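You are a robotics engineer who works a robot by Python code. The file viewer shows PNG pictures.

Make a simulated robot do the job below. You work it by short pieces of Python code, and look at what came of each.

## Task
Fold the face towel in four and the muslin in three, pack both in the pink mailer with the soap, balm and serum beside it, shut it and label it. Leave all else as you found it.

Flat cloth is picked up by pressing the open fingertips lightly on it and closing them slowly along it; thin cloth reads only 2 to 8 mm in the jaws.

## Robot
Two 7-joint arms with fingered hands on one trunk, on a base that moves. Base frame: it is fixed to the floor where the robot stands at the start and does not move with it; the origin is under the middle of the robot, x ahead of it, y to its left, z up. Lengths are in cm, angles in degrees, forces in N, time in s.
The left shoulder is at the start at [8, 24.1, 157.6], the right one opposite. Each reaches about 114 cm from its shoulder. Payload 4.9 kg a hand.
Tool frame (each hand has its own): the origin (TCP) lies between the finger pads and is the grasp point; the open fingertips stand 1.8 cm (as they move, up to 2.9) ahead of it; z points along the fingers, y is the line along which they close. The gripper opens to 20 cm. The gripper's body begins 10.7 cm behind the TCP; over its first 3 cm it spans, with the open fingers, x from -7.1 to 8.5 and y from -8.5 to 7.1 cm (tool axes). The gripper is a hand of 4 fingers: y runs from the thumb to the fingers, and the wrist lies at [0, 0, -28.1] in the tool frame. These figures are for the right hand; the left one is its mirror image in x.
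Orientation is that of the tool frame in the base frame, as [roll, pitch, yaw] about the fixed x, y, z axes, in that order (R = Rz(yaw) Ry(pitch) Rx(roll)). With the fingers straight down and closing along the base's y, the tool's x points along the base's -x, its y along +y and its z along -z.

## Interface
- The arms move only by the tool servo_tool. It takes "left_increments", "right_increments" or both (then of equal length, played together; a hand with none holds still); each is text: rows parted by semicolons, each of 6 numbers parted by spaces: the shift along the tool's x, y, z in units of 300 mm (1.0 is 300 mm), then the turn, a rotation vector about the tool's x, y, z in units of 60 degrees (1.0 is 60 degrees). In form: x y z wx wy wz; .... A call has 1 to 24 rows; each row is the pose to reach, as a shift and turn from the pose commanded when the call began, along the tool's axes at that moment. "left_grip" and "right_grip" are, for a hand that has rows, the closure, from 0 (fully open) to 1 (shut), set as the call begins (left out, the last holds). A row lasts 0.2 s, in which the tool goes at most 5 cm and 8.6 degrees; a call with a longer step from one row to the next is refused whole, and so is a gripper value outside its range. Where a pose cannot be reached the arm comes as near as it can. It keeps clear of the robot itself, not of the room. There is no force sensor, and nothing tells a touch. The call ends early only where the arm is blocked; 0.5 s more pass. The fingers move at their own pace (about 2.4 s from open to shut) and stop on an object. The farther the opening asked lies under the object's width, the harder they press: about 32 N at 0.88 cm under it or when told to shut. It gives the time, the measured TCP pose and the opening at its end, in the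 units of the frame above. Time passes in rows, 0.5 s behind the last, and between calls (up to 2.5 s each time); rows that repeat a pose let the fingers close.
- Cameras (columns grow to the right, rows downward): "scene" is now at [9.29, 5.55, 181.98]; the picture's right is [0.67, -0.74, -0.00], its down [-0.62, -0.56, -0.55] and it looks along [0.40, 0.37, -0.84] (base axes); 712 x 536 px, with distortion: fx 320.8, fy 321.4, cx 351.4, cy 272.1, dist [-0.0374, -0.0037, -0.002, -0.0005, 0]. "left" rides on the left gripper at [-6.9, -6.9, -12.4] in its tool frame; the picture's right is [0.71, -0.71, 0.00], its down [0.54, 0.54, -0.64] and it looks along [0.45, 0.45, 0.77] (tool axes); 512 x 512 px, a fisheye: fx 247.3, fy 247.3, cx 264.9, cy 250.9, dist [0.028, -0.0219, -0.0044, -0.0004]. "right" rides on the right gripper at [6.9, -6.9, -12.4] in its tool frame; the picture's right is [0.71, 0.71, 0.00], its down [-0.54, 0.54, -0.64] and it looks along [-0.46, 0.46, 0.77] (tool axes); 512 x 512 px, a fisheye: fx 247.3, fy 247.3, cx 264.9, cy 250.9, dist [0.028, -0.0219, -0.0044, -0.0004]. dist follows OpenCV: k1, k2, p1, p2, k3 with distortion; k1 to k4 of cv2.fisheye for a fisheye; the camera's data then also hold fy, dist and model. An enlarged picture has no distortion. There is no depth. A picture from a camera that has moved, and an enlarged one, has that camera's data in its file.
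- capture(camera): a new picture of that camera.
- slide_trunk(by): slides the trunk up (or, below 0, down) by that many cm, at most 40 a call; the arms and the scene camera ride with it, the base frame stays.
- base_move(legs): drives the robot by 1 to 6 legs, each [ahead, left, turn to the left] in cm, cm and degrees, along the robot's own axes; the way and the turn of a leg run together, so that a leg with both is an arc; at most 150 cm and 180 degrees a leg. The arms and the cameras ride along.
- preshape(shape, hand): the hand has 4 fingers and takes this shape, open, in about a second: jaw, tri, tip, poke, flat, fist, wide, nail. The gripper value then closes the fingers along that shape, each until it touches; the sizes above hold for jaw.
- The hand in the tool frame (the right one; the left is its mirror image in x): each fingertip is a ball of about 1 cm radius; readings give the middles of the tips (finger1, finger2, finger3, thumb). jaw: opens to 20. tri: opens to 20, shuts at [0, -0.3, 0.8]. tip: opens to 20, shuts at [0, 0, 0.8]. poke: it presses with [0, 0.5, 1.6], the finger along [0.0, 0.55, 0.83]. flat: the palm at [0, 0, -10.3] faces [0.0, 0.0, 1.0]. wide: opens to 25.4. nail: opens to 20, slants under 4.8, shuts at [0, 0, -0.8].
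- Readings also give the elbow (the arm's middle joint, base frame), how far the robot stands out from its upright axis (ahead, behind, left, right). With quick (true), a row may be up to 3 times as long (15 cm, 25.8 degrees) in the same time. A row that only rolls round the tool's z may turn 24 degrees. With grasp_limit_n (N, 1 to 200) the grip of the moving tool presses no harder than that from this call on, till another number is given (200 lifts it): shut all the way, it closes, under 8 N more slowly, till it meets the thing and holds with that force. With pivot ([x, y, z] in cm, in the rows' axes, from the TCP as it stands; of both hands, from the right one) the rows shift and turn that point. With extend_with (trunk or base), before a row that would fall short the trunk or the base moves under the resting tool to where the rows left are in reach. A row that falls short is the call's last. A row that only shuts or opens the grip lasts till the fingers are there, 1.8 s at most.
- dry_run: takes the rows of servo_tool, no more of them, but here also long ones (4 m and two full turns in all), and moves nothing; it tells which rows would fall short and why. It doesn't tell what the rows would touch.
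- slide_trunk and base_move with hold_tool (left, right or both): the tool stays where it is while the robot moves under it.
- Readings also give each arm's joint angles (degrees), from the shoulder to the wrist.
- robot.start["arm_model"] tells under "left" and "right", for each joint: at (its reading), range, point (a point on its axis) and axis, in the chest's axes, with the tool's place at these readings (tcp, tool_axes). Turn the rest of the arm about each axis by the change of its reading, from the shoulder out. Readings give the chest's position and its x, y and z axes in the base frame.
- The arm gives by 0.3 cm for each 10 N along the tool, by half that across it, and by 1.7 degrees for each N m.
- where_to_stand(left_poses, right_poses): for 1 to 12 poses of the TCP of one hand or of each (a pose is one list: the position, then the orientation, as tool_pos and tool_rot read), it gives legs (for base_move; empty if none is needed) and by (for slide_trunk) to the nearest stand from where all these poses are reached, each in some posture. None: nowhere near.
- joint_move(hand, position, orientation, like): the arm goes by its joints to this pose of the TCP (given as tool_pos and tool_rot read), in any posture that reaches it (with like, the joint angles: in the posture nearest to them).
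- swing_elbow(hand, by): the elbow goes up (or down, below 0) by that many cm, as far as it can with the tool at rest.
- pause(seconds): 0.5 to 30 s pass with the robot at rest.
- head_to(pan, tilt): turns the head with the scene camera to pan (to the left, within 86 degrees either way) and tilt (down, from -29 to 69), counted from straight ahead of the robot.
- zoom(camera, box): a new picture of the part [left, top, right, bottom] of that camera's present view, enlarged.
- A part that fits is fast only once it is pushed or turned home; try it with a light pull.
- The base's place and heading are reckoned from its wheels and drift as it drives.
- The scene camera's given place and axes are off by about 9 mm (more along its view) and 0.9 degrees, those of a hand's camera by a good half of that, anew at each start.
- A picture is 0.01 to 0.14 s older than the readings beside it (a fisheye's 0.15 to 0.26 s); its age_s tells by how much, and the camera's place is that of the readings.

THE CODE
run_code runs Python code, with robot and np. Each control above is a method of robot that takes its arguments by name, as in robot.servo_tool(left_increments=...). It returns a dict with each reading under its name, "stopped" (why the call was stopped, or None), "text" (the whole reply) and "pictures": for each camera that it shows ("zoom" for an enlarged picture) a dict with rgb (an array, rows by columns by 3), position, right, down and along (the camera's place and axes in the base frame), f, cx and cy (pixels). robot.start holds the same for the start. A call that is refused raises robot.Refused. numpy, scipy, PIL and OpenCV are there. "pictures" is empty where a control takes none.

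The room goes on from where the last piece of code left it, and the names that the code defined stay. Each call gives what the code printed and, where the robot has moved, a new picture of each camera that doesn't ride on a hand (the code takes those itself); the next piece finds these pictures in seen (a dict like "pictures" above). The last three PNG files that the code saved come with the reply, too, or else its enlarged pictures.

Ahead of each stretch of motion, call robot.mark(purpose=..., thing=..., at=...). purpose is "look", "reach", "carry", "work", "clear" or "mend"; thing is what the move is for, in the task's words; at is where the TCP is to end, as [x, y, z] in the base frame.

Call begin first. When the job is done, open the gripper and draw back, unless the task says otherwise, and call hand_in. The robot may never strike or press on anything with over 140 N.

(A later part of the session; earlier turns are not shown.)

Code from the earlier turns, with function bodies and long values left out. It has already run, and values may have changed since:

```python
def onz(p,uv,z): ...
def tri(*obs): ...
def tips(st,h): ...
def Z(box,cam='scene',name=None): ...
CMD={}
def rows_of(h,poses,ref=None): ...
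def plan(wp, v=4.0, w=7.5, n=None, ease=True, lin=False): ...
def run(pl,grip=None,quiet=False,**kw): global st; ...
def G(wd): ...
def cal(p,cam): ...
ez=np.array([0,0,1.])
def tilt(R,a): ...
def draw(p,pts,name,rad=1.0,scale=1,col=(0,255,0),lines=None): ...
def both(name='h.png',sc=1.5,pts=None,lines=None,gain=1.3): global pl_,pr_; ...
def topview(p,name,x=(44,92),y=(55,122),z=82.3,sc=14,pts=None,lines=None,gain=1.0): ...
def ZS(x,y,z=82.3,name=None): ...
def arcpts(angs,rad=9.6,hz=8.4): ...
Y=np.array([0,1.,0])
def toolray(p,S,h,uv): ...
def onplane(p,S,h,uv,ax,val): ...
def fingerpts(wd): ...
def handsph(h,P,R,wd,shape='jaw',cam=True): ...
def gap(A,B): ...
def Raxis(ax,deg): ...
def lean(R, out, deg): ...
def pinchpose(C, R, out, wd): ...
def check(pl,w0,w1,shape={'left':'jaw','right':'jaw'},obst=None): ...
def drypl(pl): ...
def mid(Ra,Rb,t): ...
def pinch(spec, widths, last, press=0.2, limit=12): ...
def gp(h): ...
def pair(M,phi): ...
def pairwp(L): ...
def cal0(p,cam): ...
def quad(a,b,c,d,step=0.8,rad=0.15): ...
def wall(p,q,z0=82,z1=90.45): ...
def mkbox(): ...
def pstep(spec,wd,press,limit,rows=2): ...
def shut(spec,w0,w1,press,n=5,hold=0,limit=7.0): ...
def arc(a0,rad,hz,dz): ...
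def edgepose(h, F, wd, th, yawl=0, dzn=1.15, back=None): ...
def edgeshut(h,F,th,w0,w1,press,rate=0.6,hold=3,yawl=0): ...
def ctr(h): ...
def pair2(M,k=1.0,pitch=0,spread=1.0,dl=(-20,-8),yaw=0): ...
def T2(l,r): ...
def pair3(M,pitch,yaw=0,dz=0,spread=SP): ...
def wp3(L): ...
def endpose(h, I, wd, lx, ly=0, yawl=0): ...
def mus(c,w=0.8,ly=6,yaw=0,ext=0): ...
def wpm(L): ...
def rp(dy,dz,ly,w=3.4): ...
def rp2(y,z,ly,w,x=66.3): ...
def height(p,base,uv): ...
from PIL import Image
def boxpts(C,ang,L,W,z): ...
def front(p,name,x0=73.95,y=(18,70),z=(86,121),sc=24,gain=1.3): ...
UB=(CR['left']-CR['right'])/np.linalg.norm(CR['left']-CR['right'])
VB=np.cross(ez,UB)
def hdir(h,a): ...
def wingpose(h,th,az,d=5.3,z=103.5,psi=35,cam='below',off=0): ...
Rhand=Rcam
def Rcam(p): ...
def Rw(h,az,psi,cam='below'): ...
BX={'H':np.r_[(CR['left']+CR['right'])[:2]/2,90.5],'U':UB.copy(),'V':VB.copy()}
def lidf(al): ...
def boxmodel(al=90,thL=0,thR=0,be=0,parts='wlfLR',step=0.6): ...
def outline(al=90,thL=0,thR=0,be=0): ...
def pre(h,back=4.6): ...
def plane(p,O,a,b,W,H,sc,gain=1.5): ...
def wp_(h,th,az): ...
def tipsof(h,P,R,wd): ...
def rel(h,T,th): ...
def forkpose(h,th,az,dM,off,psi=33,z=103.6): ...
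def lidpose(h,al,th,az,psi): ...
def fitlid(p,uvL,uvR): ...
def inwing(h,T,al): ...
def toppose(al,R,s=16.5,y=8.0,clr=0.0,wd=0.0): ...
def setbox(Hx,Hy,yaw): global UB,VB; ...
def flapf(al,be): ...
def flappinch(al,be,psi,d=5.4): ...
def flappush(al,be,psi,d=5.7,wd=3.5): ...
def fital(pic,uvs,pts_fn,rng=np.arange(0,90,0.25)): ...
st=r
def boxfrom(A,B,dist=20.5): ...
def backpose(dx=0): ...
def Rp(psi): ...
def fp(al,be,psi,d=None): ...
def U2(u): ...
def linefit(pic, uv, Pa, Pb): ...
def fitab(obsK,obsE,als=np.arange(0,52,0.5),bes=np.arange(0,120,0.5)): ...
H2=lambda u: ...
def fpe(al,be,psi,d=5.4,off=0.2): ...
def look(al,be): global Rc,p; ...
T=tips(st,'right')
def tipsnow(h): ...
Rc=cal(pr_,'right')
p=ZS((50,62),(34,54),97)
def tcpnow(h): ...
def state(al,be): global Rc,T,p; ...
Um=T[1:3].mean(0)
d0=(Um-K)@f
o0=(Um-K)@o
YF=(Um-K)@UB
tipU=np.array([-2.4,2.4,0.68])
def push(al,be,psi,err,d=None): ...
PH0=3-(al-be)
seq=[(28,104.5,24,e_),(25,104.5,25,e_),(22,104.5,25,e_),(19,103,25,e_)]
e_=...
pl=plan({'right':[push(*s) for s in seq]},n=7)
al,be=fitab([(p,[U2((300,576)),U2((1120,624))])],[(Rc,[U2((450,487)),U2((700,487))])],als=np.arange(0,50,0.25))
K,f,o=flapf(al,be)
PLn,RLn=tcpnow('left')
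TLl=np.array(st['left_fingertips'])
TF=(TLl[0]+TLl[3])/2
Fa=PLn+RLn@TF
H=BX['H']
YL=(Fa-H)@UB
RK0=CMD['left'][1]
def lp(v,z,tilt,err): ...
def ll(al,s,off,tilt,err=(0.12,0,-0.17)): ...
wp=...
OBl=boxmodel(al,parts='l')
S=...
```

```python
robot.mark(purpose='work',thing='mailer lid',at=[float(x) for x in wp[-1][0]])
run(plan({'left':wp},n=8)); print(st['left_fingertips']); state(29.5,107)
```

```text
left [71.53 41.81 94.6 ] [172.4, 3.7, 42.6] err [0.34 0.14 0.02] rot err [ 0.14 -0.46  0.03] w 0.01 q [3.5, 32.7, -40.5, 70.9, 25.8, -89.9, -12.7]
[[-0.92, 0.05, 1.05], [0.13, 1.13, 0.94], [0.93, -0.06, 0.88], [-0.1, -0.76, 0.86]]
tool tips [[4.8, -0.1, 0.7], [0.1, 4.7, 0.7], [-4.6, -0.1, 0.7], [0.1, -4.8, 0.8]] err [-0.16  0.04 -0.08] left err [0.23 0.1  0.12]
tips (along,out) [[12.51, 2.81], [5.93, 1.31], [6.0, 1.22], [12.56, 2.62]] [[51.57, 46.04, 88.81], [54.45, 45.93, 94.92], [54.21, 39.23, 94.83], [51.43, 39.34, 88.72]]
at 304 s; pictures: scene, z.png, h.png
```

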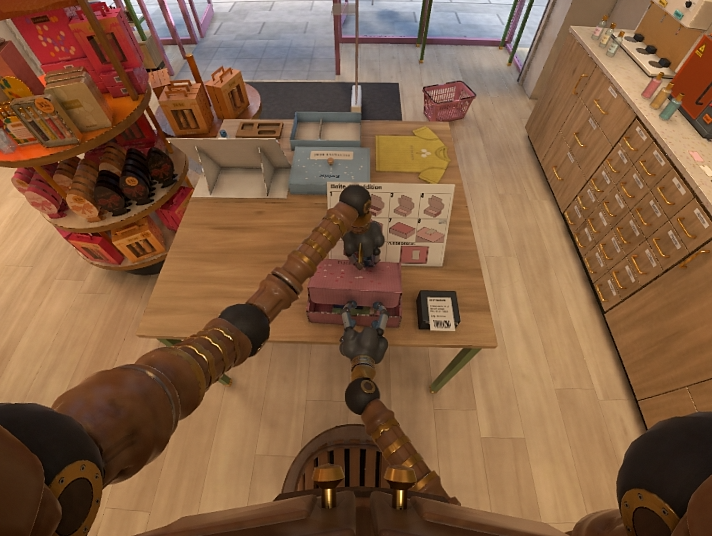

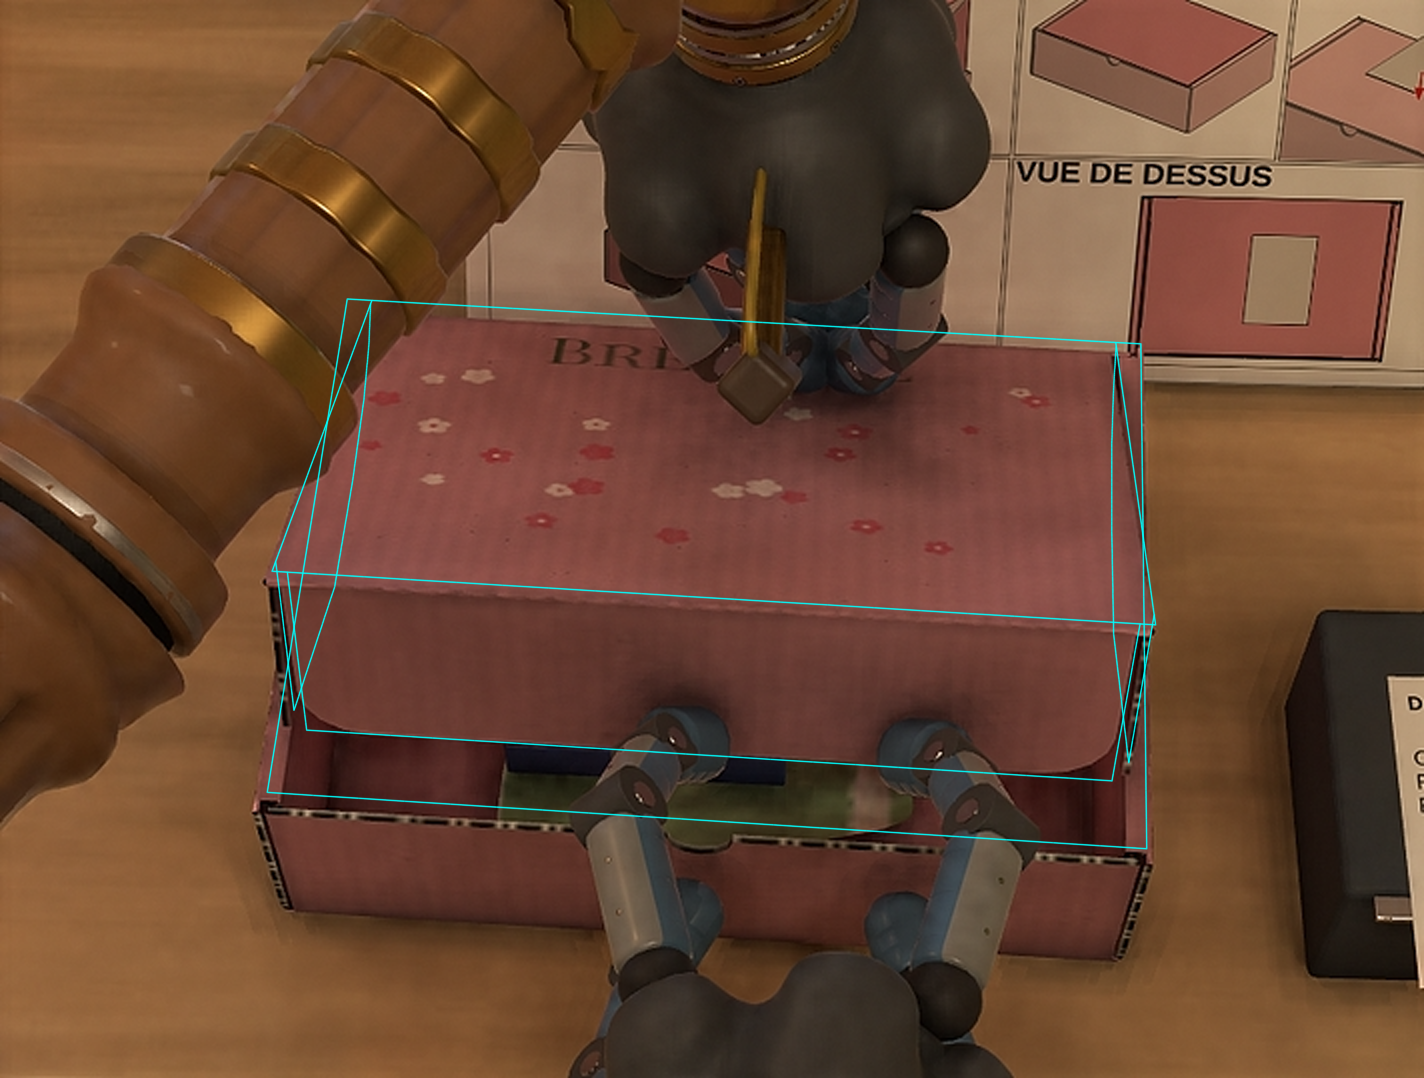

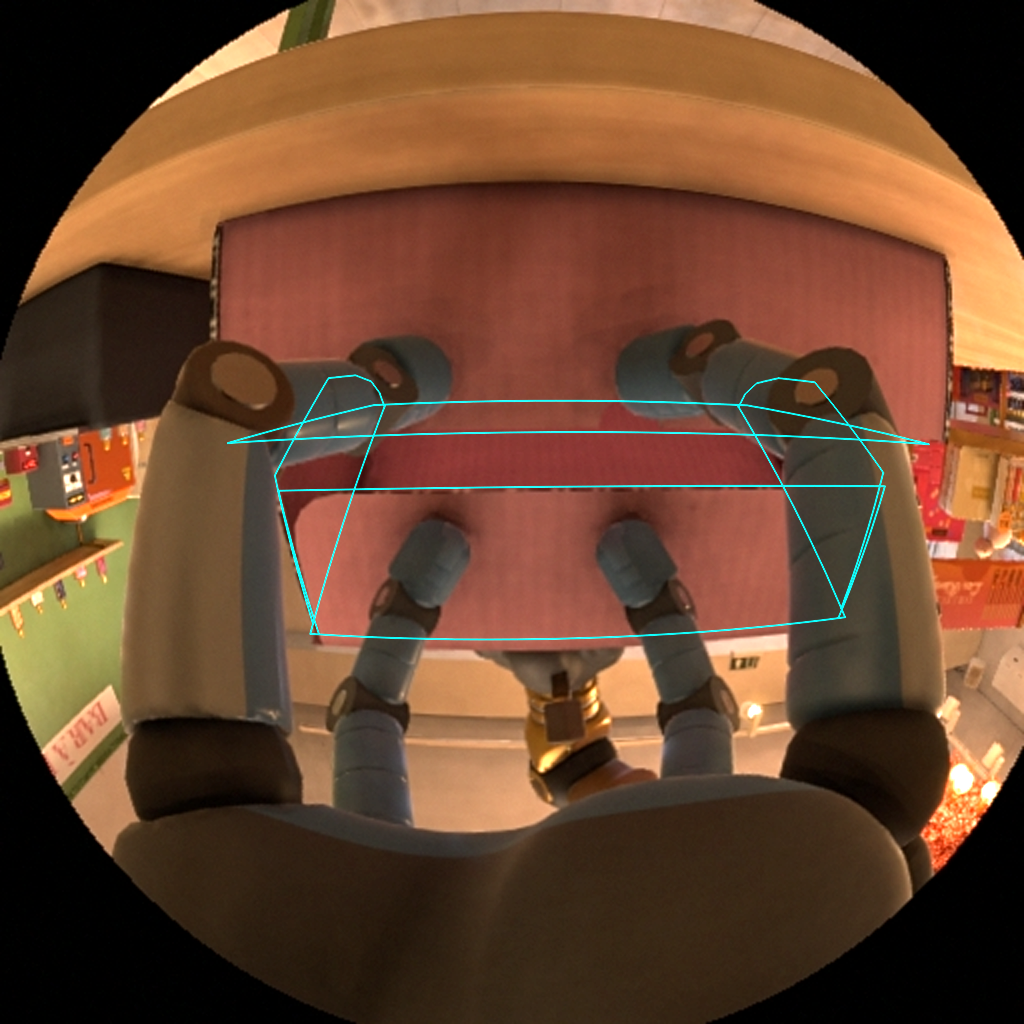

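```python
print(boxfrom(onz(p,U2((258,805)),90.55),onz(p,U2((1148,861)),90.55)),boxfrom(onz(p,U2((288,909)),82),onz(p,U2((1118,960)),82),20.6))
setbox(73.95,44.7,-2.65); H=BX['H']; YL=-3.3
Pr,Rr_=CMD['right']
wp={'left':[ll(29.7,7,1.05,4),ll(29.7,10.5,1.05,2),ll(28,11.5,0.85,2),ll(26,11.5,0.8,2)],'right':[(Pr+0.3*VB,Rr_),(Pr+0.55*VB,Rr_),(Pr+0.6*VB,Rr_),(Pr+0.6*VB,Rr_)]}
pl=plan(wp,n=8); check(pl,{'left':0,'right':7.6},{'left':0,'right':7.6})
robot.mark(purpose='work',thing='mailer lid',at=[float(x) for x in wp['left'][-1][0]])
run(pl); state(26,106)
```

```text
(np.float64(74.1467253372986), np.float64(44.676899536878324), np.float64(-2.5681033182763415)) (np.float64(74.27702491400771), np.float64(44.721608442479024), np.float64(-2.3870570653736225))
rows 8 hand gap min 6.8 at 7 lowest 86.7 
left [64.59 42.22 97.52] [174.5, 5.8, 42.9] err [0.3  0.11 0.16] rot err [ 0.12 -0.49  0.15] w 0.01 q [6.8, 25.9, -41.0, 85.3, 24.1, -100.4, -9.9]
right [51.55 42.49 92.16] [123.1, 39.3, 111.0] err [-0.3  -0.15 -0.15] rot err [ 0.03  0.01 -0.29] w 7.57 q [-7.5, -24.2, -26.3, 101.6, -72.3, -36.8, 28.4]
tool tips [[4.9, -0.0, 0.7], [0.0, 4.7, 0.7], [-4.6, -0.3, 0.7], [0.1, -4.9, 0.8]] err [-0.2  -0.09 -0.09] left err [0.19 0.06 0.29]
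tips (along,out) [[11.25, 3.14], [4.74, 1.34], [5.04, 1.31], [11.32, 2.95]] [[50.92, 46.01, 88.81], [53.82, 45.79, 94.91], [53.48, 39.0, 94.61], [50.78, 39.21, 88.71]]
at 306 s; pictures: scene, z.png, h.png
```

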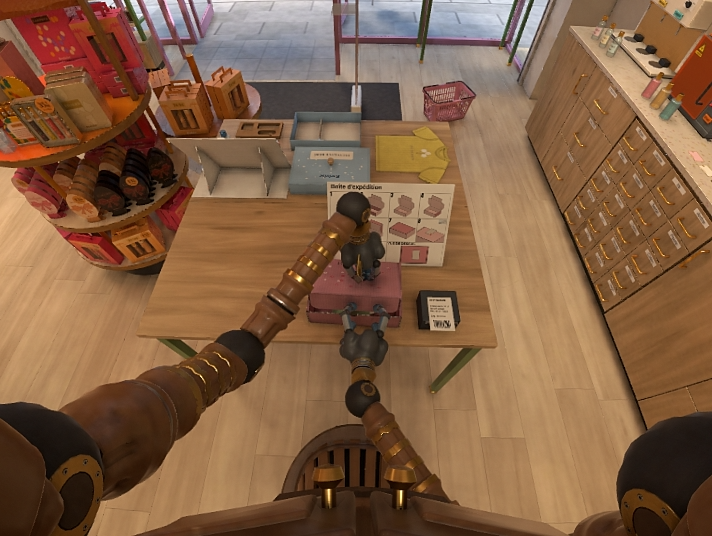

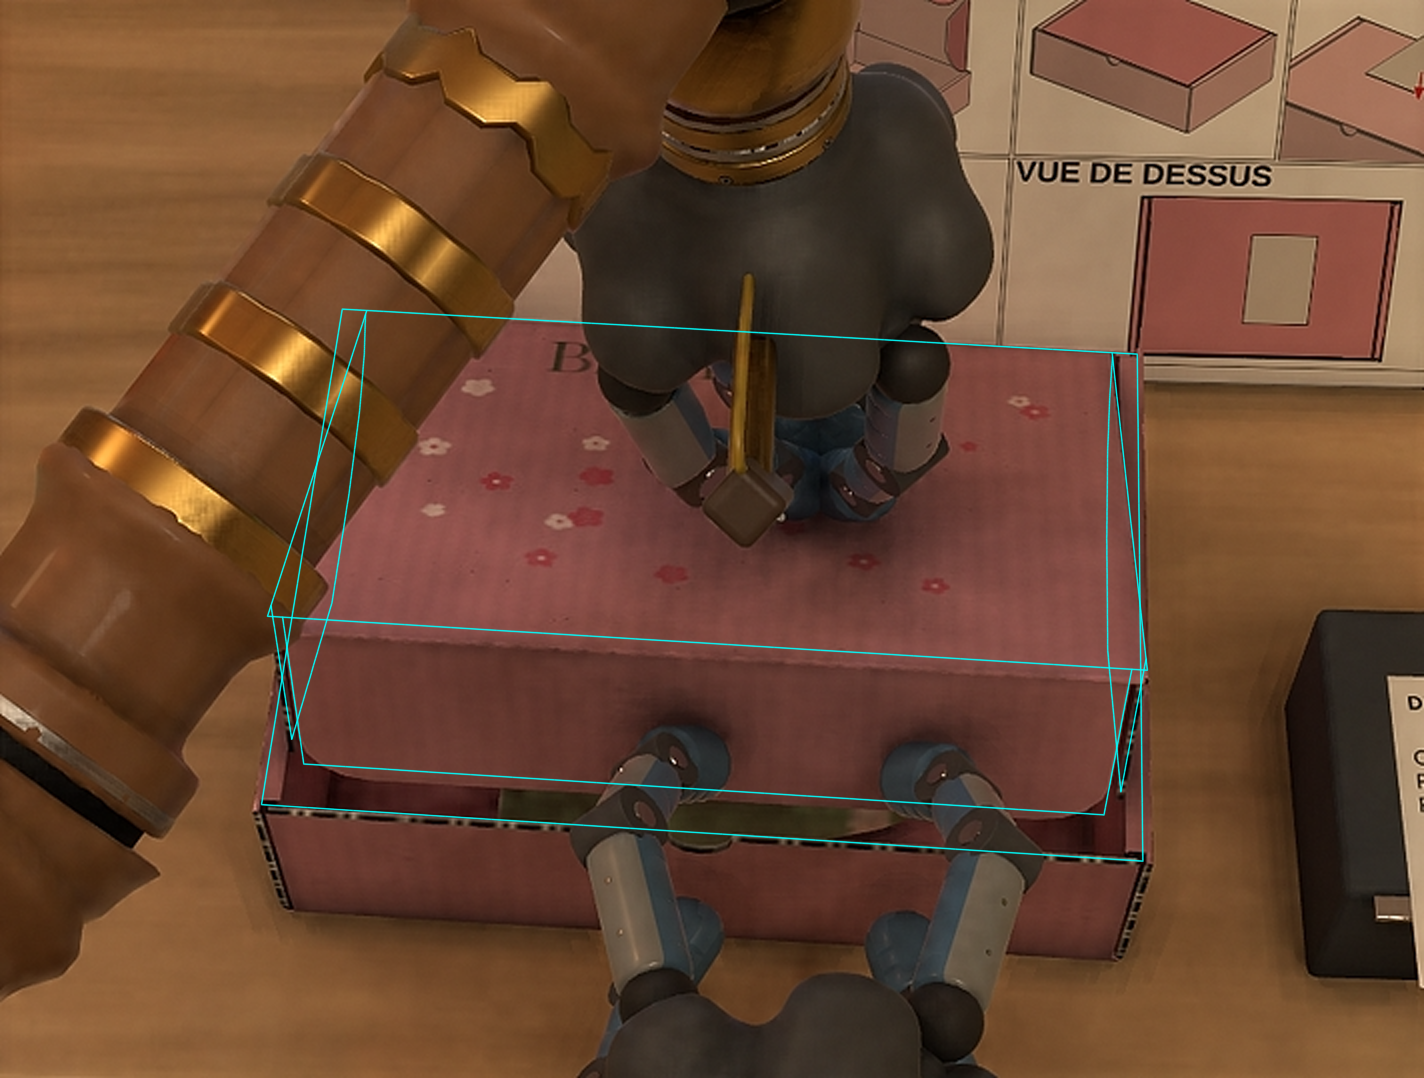

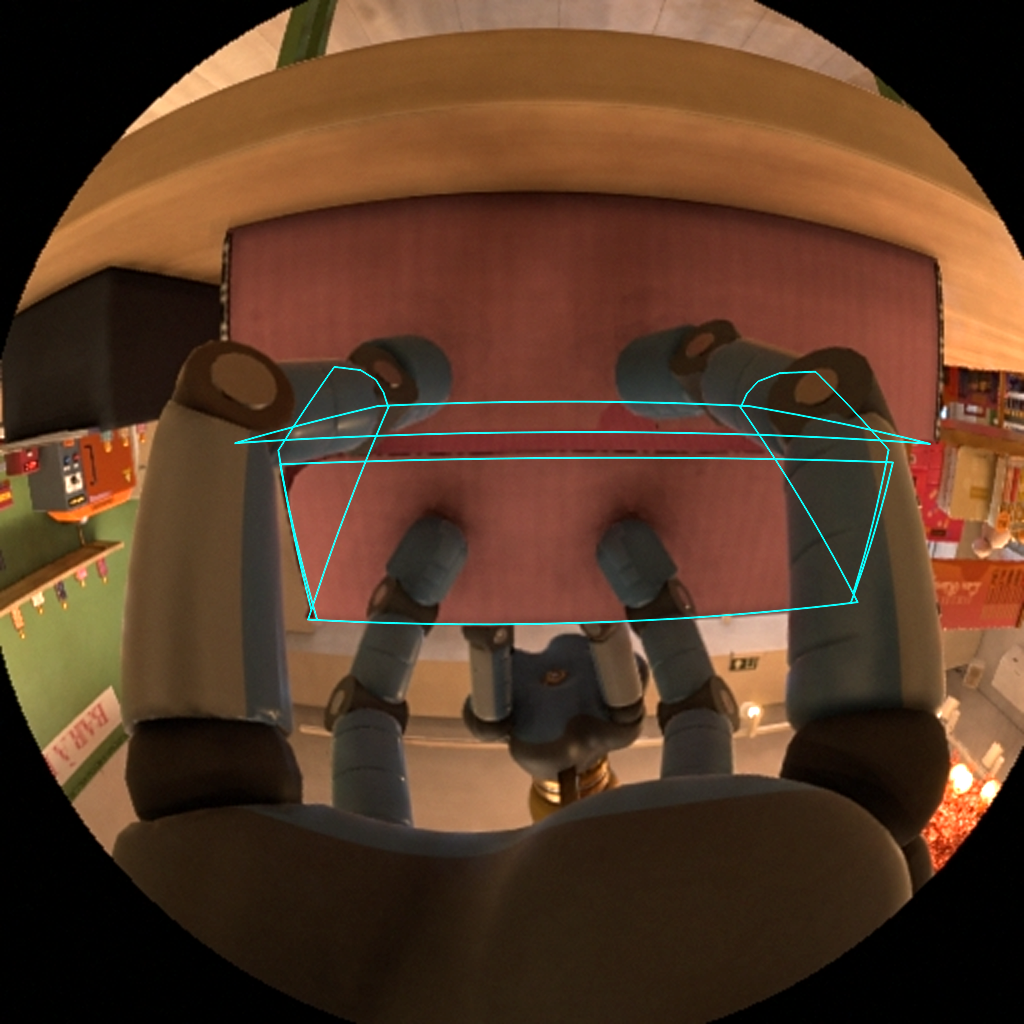

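```python
Pr,Rr_=CMD['right']
wp={'left':[ll(23,11.5,0.8,2),ll(19.5,11.5,0.8,1)],'right':[(Pr+0.05*VB,Rr_),(Pr+0.3*VB,Rr_)]}
robot.mark(purpose='work',thing='mailer lid',at=[float(x) for x in wp['left'][-1][0]])
run(plan(wp,n=5)); state(19,103)
```

```text
left [64.   42.16 96.52] [175.1, 6.7, 42.7] err [0.28 0.02 0.34] rot err [-0.1  -0.43 -0.12] w 0.01 q [6.7, 25.5, -41.0, 84.1, 24.4, -99.8, -10.6]
right [51.19 42.72 92.1 ] [123.0, 39.2, 110.9] err [-0.37  0.07 -0.21] rot err [ 0.15 -0.03 -0.33] w 7.59 q [-7.5, -24.5, -26.5, 101.6, -72.8, -36.9, 29.1]
tool tips [[4.9, -0.1, 0.7], [0.0, 4.7, 0.7], [-4.7, -0.1, 0.7], [0.1, -4.8, 0.8]] err [-0.17  0.02 -0.35] left err [0.27 0.03 0.12]
tips (along,out) [[8.93, 3.48], [2.56, 1.22], [2.68, 1.13], [9.04, 3.28]] [[50.64, 46.14, 88.56], [53.55, 45.9, 94.66], [53.31, 39.2, 94.53], [50.51, 39.44, 88.43]]
at 308 s; pictures: scene, z.png, h.png
```

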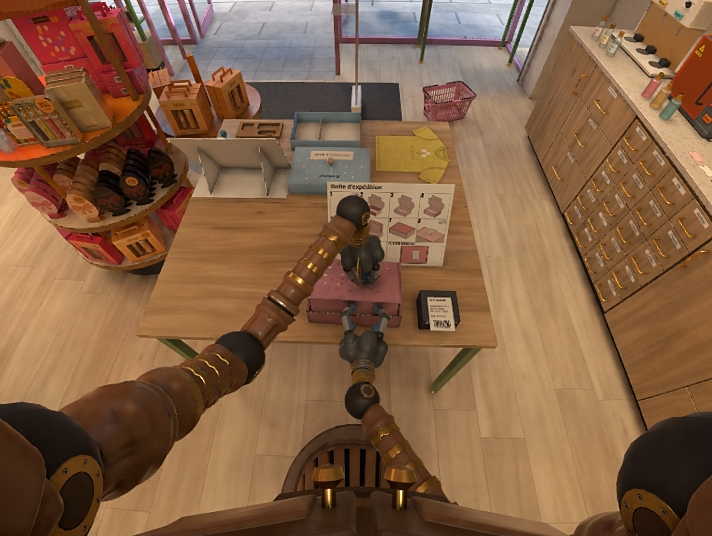

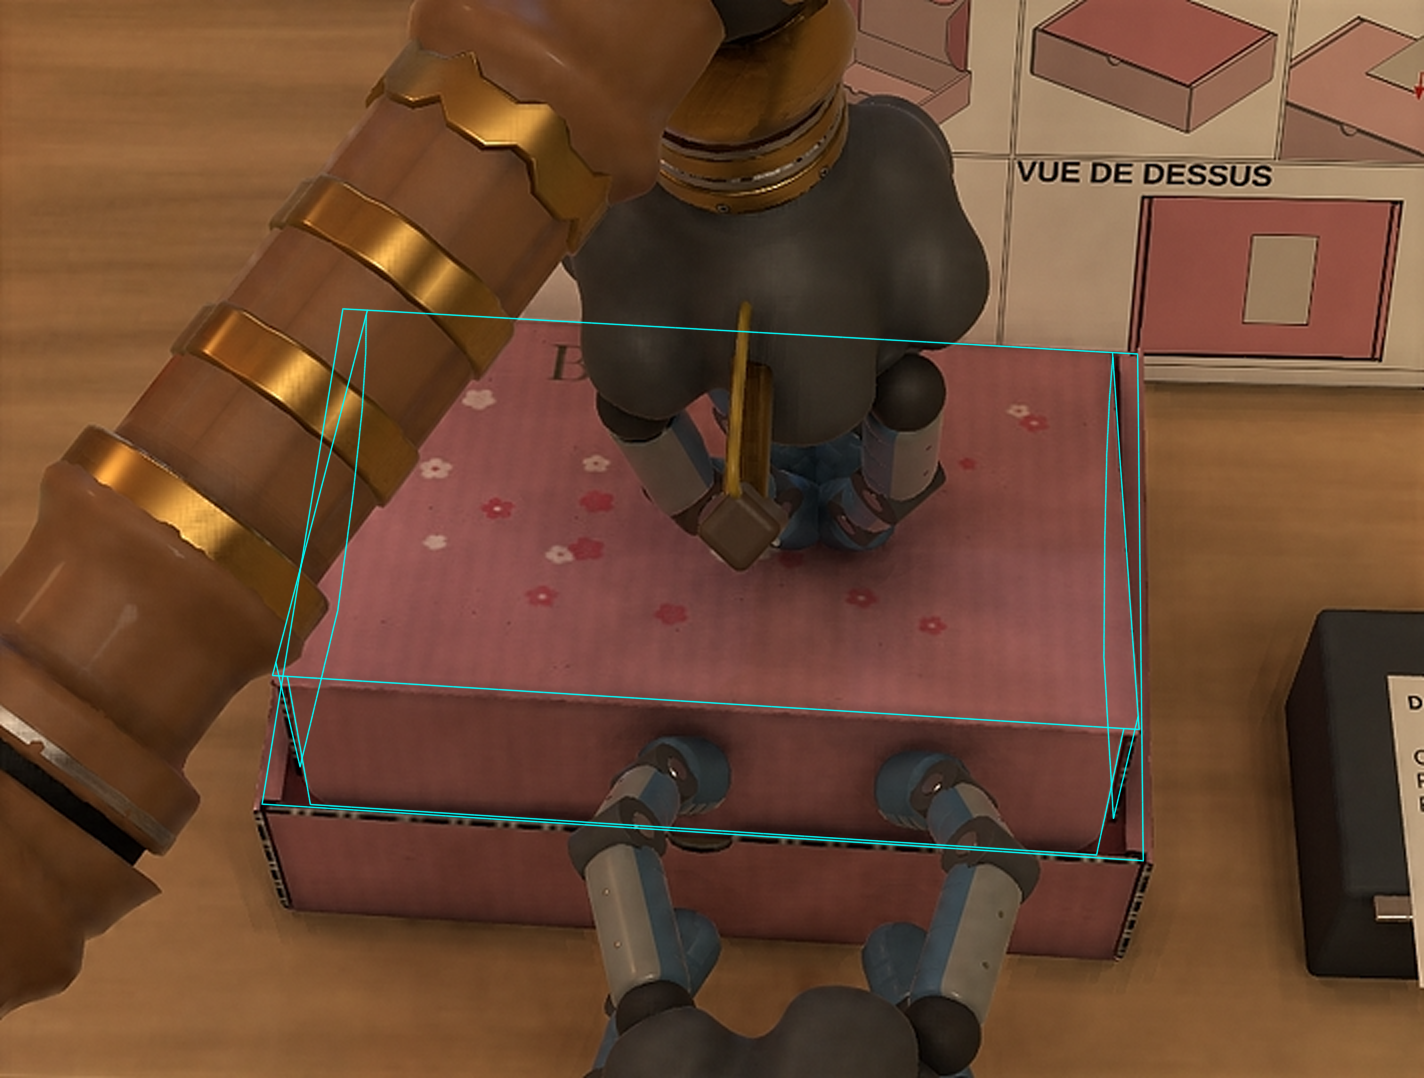

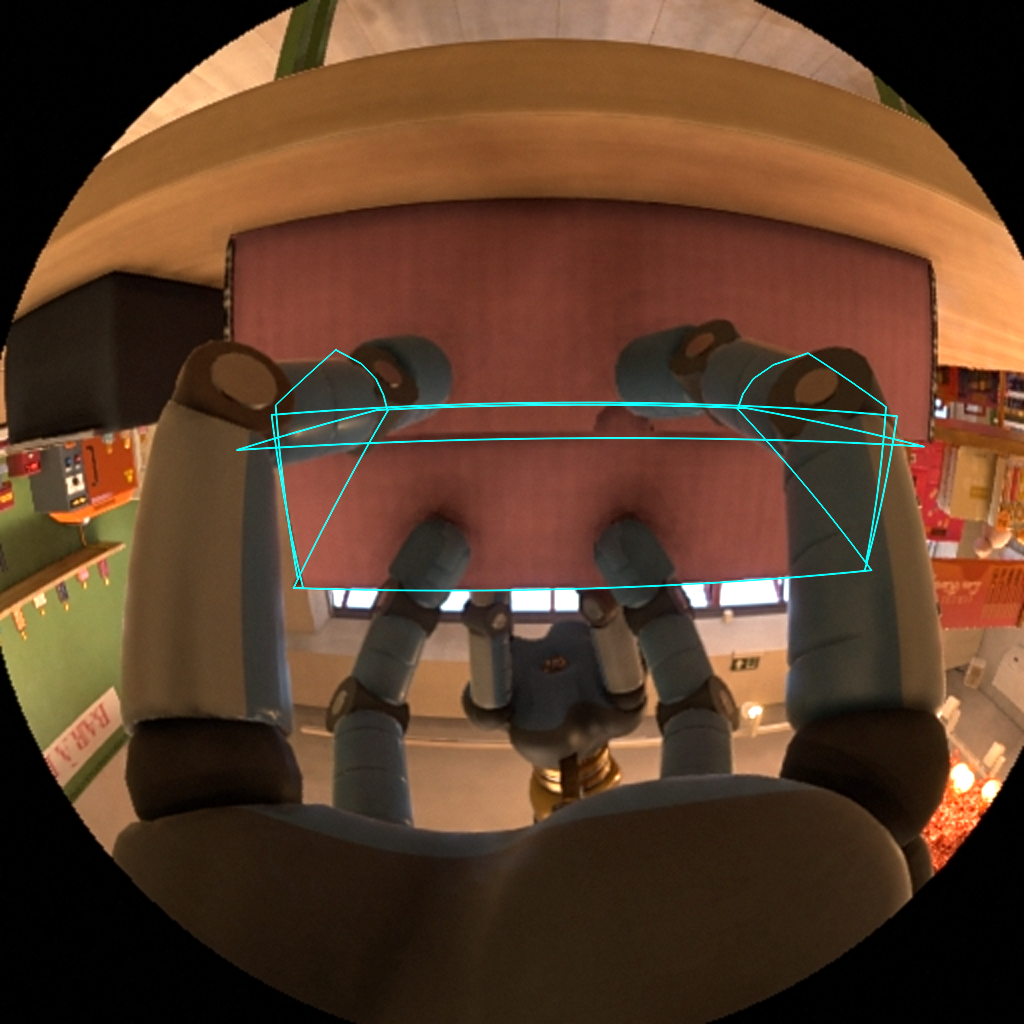

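```python
p=ZS((46,66),(8,27),89.4); topview(p,'top.png',(45,67),(7,29),89.4,40)
Image.fromarray(p['rgb']).resize((1424,1078),Image.LANCZOS).save('z.png')
```

```text
at 308 s; pictures: top.png, z.png
```

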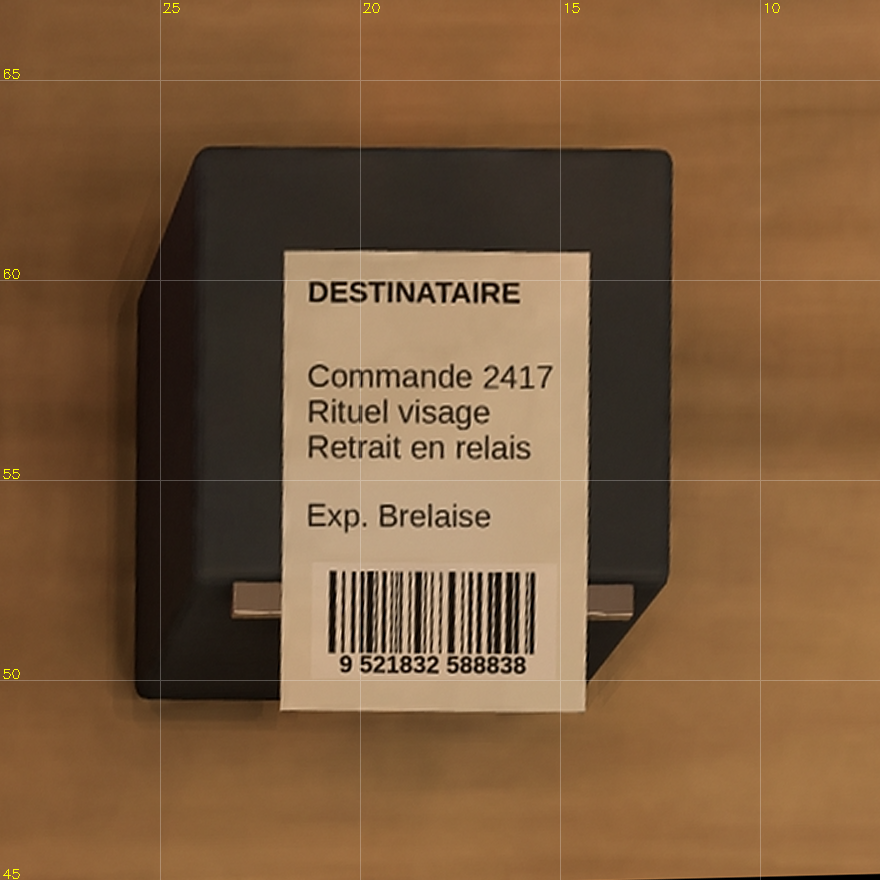

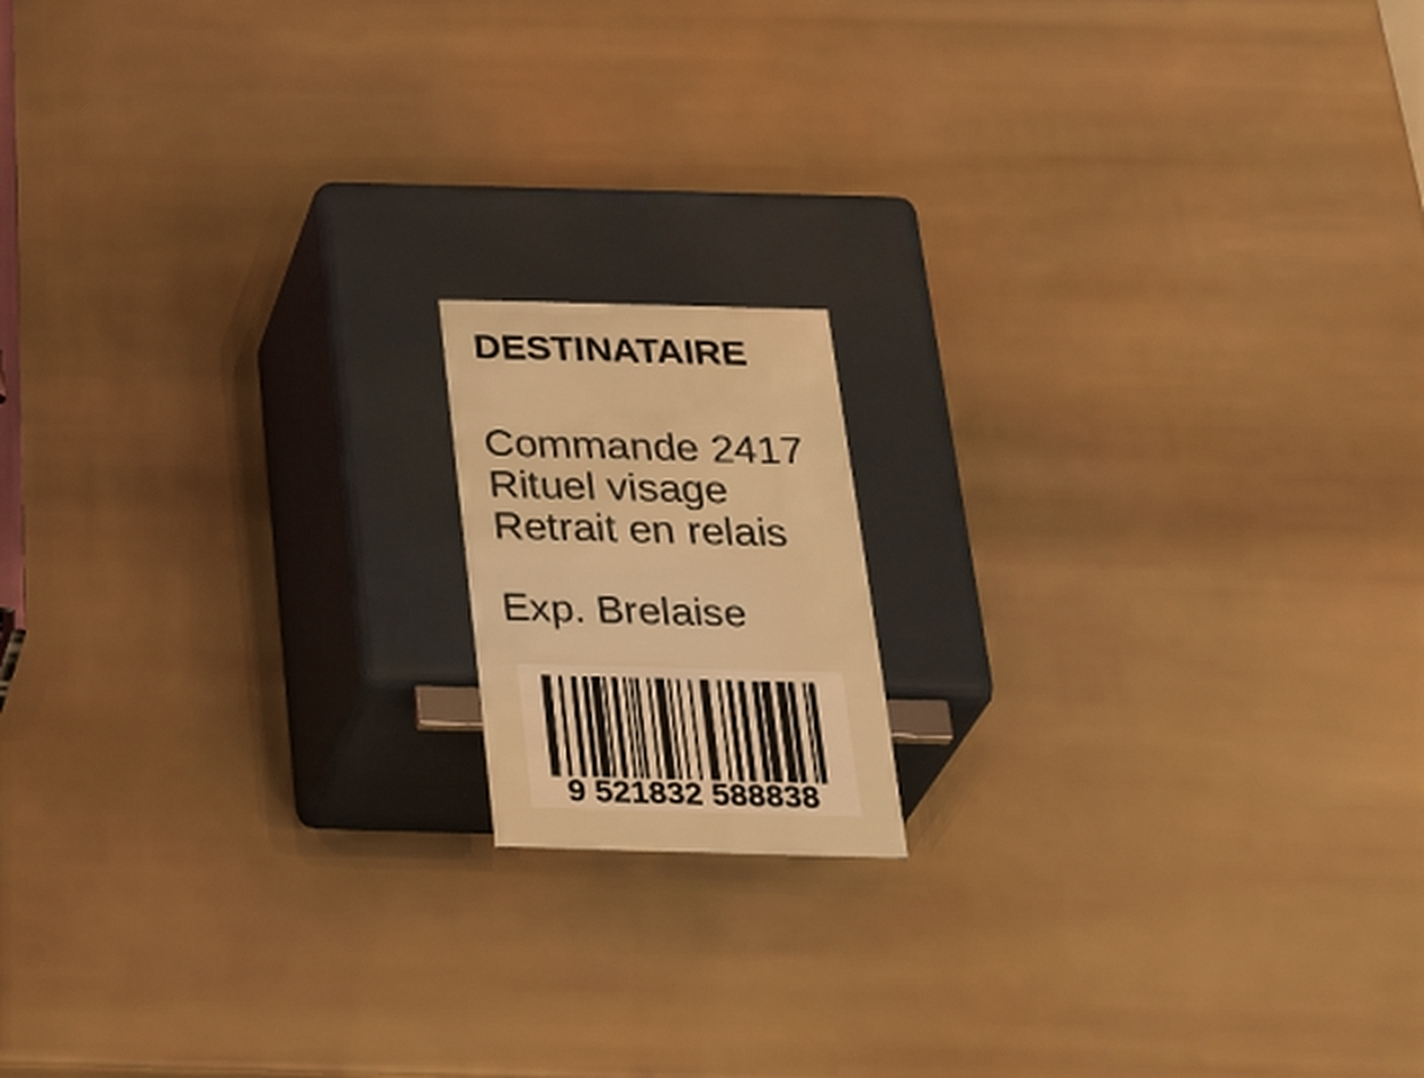

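```python
def Rlab(psi,yaw=-0.5):
    a=np.radians(yaw); b=-np.array([np.cos(a),np.sin(a),0]); return Rhand('right',b*np.cos(np.radians(psi))+ez*np.sin(np.radians(psi)),-ez)
RLb=Rlab(18); MLb=np.array([50.6,18.17,89.42]); PLb=MLb-0.8*RLb[:,2]
Pr,Rr_=CMD['right']
wp={'left':[ll(16,11.5,0.8,1),ll(11,11.5,0.8,0),ll(5,11.5,0.8,-1),ll(0,11.5,0.75,-2)],
    'right':[(Pr+2.5*VB,Rr_),(np.array([45.8,34,91.3]),mid(Rr_,RLb,.4)),(np.array([45.2,23,90.3]),RLb),(PLb+[-3.8,0,0.15],RLb)]}
pl=plan(wp,v=3.5); DISP2=np.vstack([quad([52.4,12.2,89.3],[52.4,24.2,89.3],[63.3,24.2,89.3],[63.3,12.2,89.3]),quad([52.4,12.2,89.3],[52.4,24.2,89.3],[52.4,24.2,82],[52.4,12.2,82]),quad([51.6,13.2,89.2],[51.6,23.2,89.2],[52.4,23.2,89.2],[52.4,13.2,89.2],0.4)])
LAB=quad([49.25,14.35,89.4],[49.25,21.95,89.4],[60.75,21.95,89.4],[60.75,14.35,89.4],0.5,0.02)
print([float(round(gap(handsph('right',P,R,max(3.2,7.6-1.2*i)),np.vstack([DISP2,LAB,boxmodel(10,90,90,95)])),1)) for i,(P,R) in enumerate(pl['right'])])
r=robot.dry_run(**{h+'_increments':rows_of(h,x) for h,x in pl.items()}); print(r['text'][:200])
if 'every row' in r['text']:
    robot.mark(purpose='work',thing='mailer lid',at=[float(x) for x in wp['left'][-1][0]])
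    run(pl,grip={'right':G(3.4)})
    both('h.png',gain=1.5,lines=[[[49.25,14.35,89.4],[49.25,21.95,89.4],[60.75,21.95,89.4],[60.75,14.35,89.4],[49.25,14.35,89.4]]])
    p=ZS((48,78),(24,66),92); Image.fromarray(draw(p,[],None,scale=2)).save('z.png')
```

```text
[0.6, 2.6, 4.1, 4.9, 5.1, 5.0, 2.9, 2.4, 1.8, 1.5]
every row is in reach
left fingertips at the last pose, as now bent (base frame): [[62.3, 41.3, 91.3], [63.6, 41.4, 91.1], [63.6, 42.7, 91.1], [62.3, 42.7, 91.2]]
right fingertips at the last pose, as
left [62.89 42.13 92.65] [177.3, 8.8, 43.0] err [ 0.05 -0.05  0.34] rot err [-0.07 -0.4  -0.11] w 0.01 q [5.8, 25.3, -40.6, 78.6, 25.6, -97.2, -11.6]
right [45.91 18.21 89.77] [114.6, 42.0, 106.6] err [-0.13  0.03 -0.05] rot err [ 0.27  0.02 -0.02] w 3.38 q [-28.9, -40.3, 8.9, 102.8, -105.8, -20.6, 75.2]
at 311 s; pictures: scene, h.png, z.png
```

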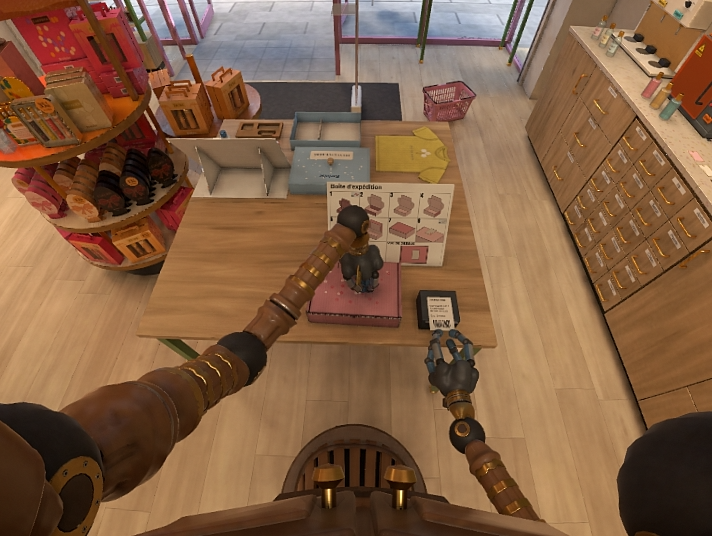

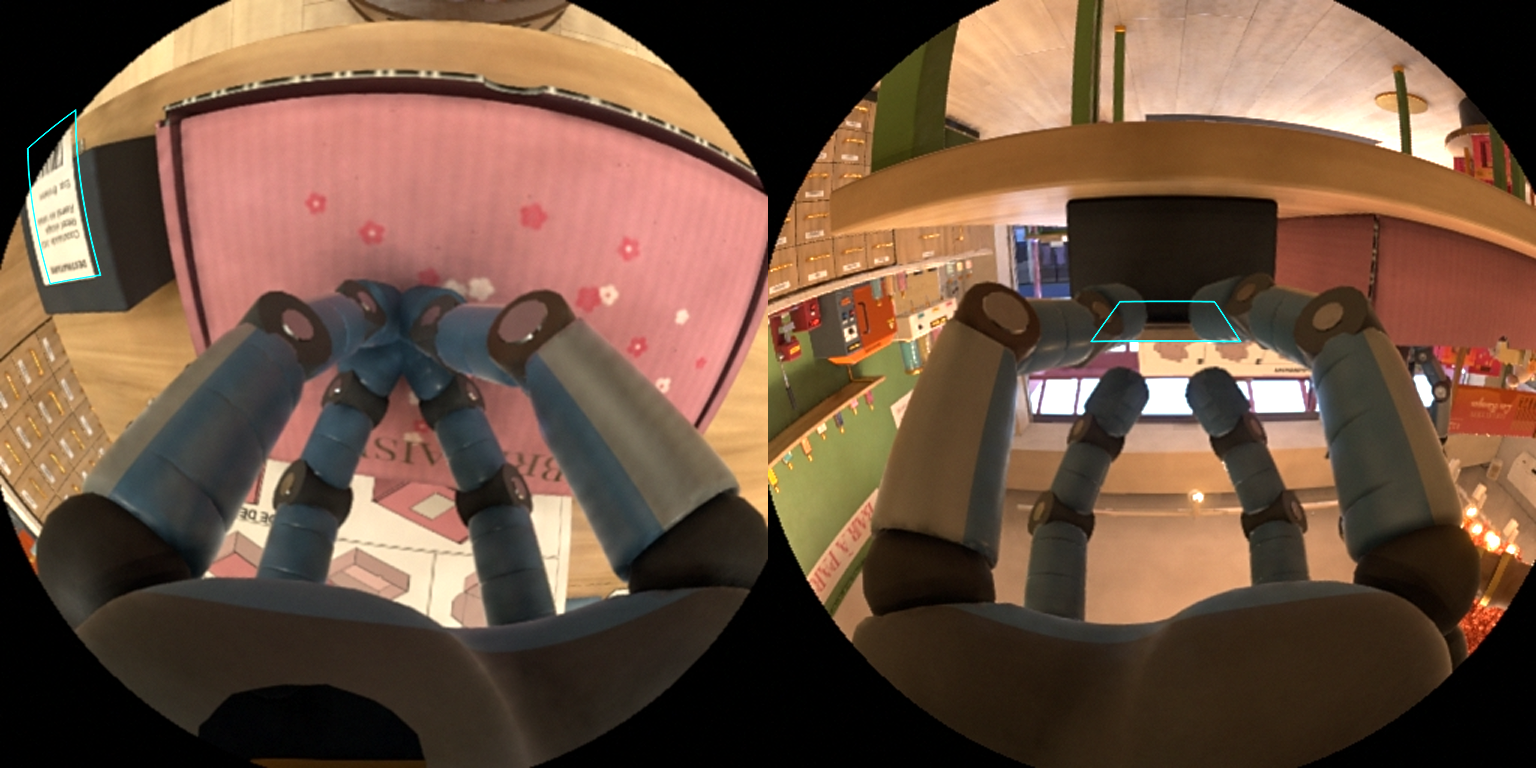

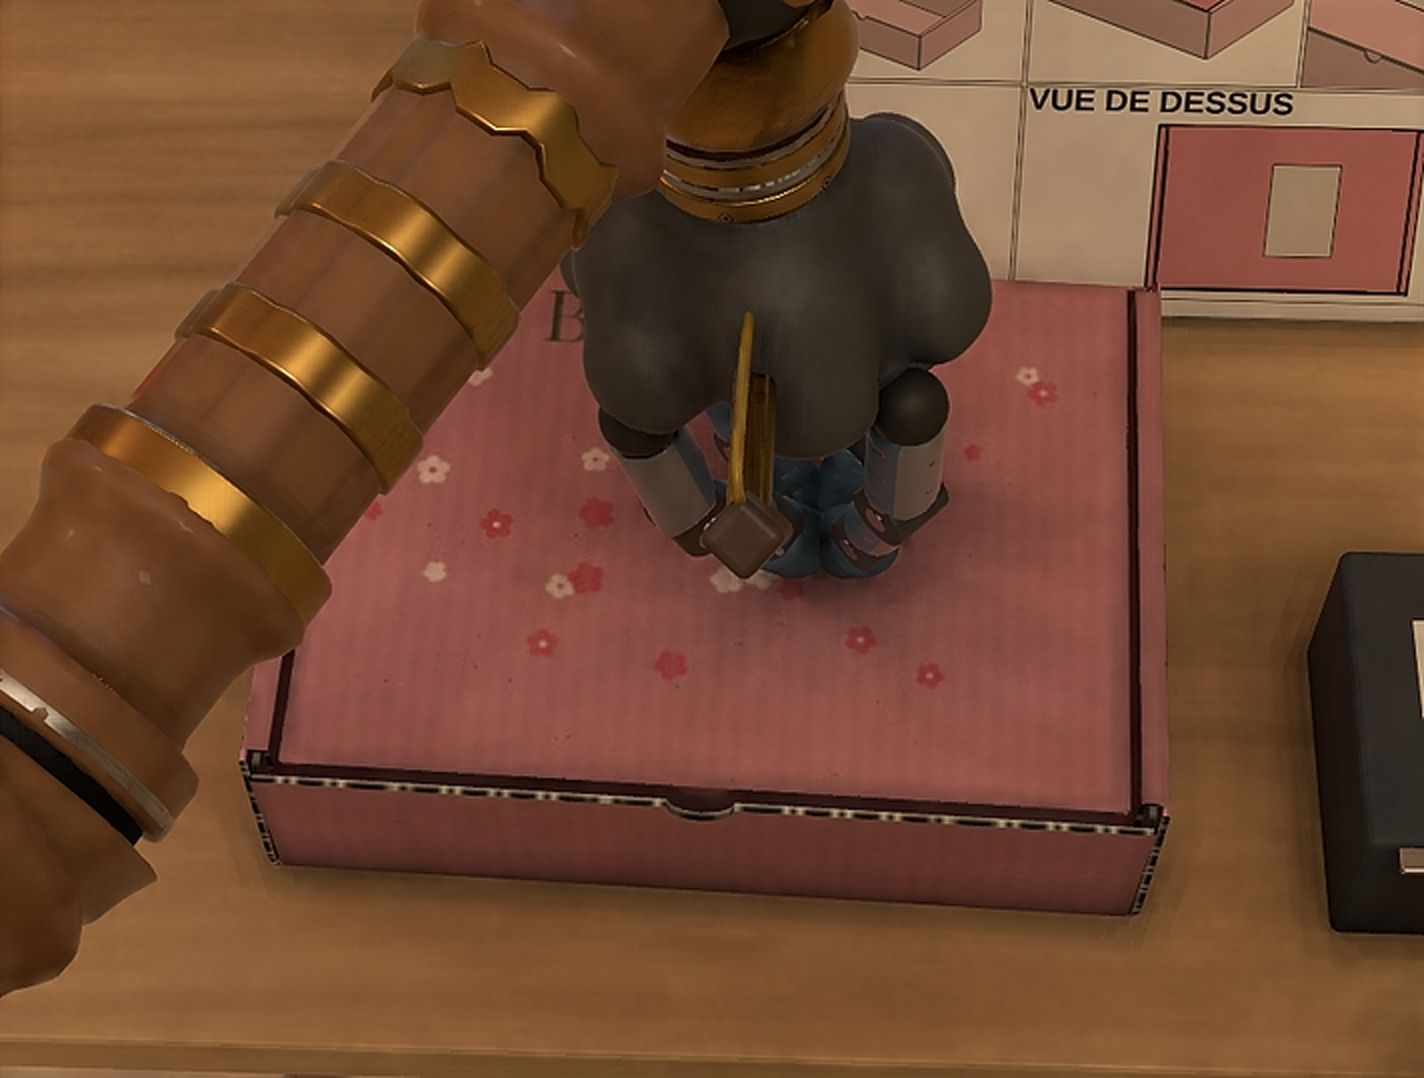

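```python
Lc=cal(pl_,'left'); Rc=cal(pr_,'right')
print('lid FR',tri((p,U2((1131,812))),(Lc,np.array((182,119))/1.5)))
print('wall FR',tri((p,U2((1158,831))),(Lc,np.array((166,107))/1.5)))
print(tips(st,'left'))
print(boxfrom(onz(p,U2((245,771)),90.55),onz(p,U2((1165,829)),90.55)))
pc=ZS((78,84),(12,32),86); bb=np.array([14.6,0,26.7]); bb/=np.linalg.norm(bb)
im=plane(pc,np.array([77.8,32,82.]),-Y,bb,20,11,60,gain=1.2); Image.fromarray(im).save('c1.png')
z=cal(Z([215,180,325,270],'right'),'right'); Image.fromarray(np.clip(draw(z,[],None,scale=2,lines=[[[49.25,14.35,89.4],[49.25,21.95,89.4]],[[51.6,14.35,89.3],[51.6,21.95,89.3]]])*1.8,0,255).astype(np.uint8)).save('h.png')
```

```text
lid FR (array([53.19, 31.77, 90.11]), [0.04, 0.04])
wall FR (array([52.38, 31.02, 90.39]), [0.0, 0.0])
[[62.23 41.28 91.75]
 [63.68 41.27 91.75]
 [63.51 42.71 91.64]
 [62.23 42.49 91.78]]
(np.float64(73.53623123345923), np.float64(44.65782089656547), np.float64(-2.5829582864931036))
at 311 s; pictures: c1.png, h.png
```

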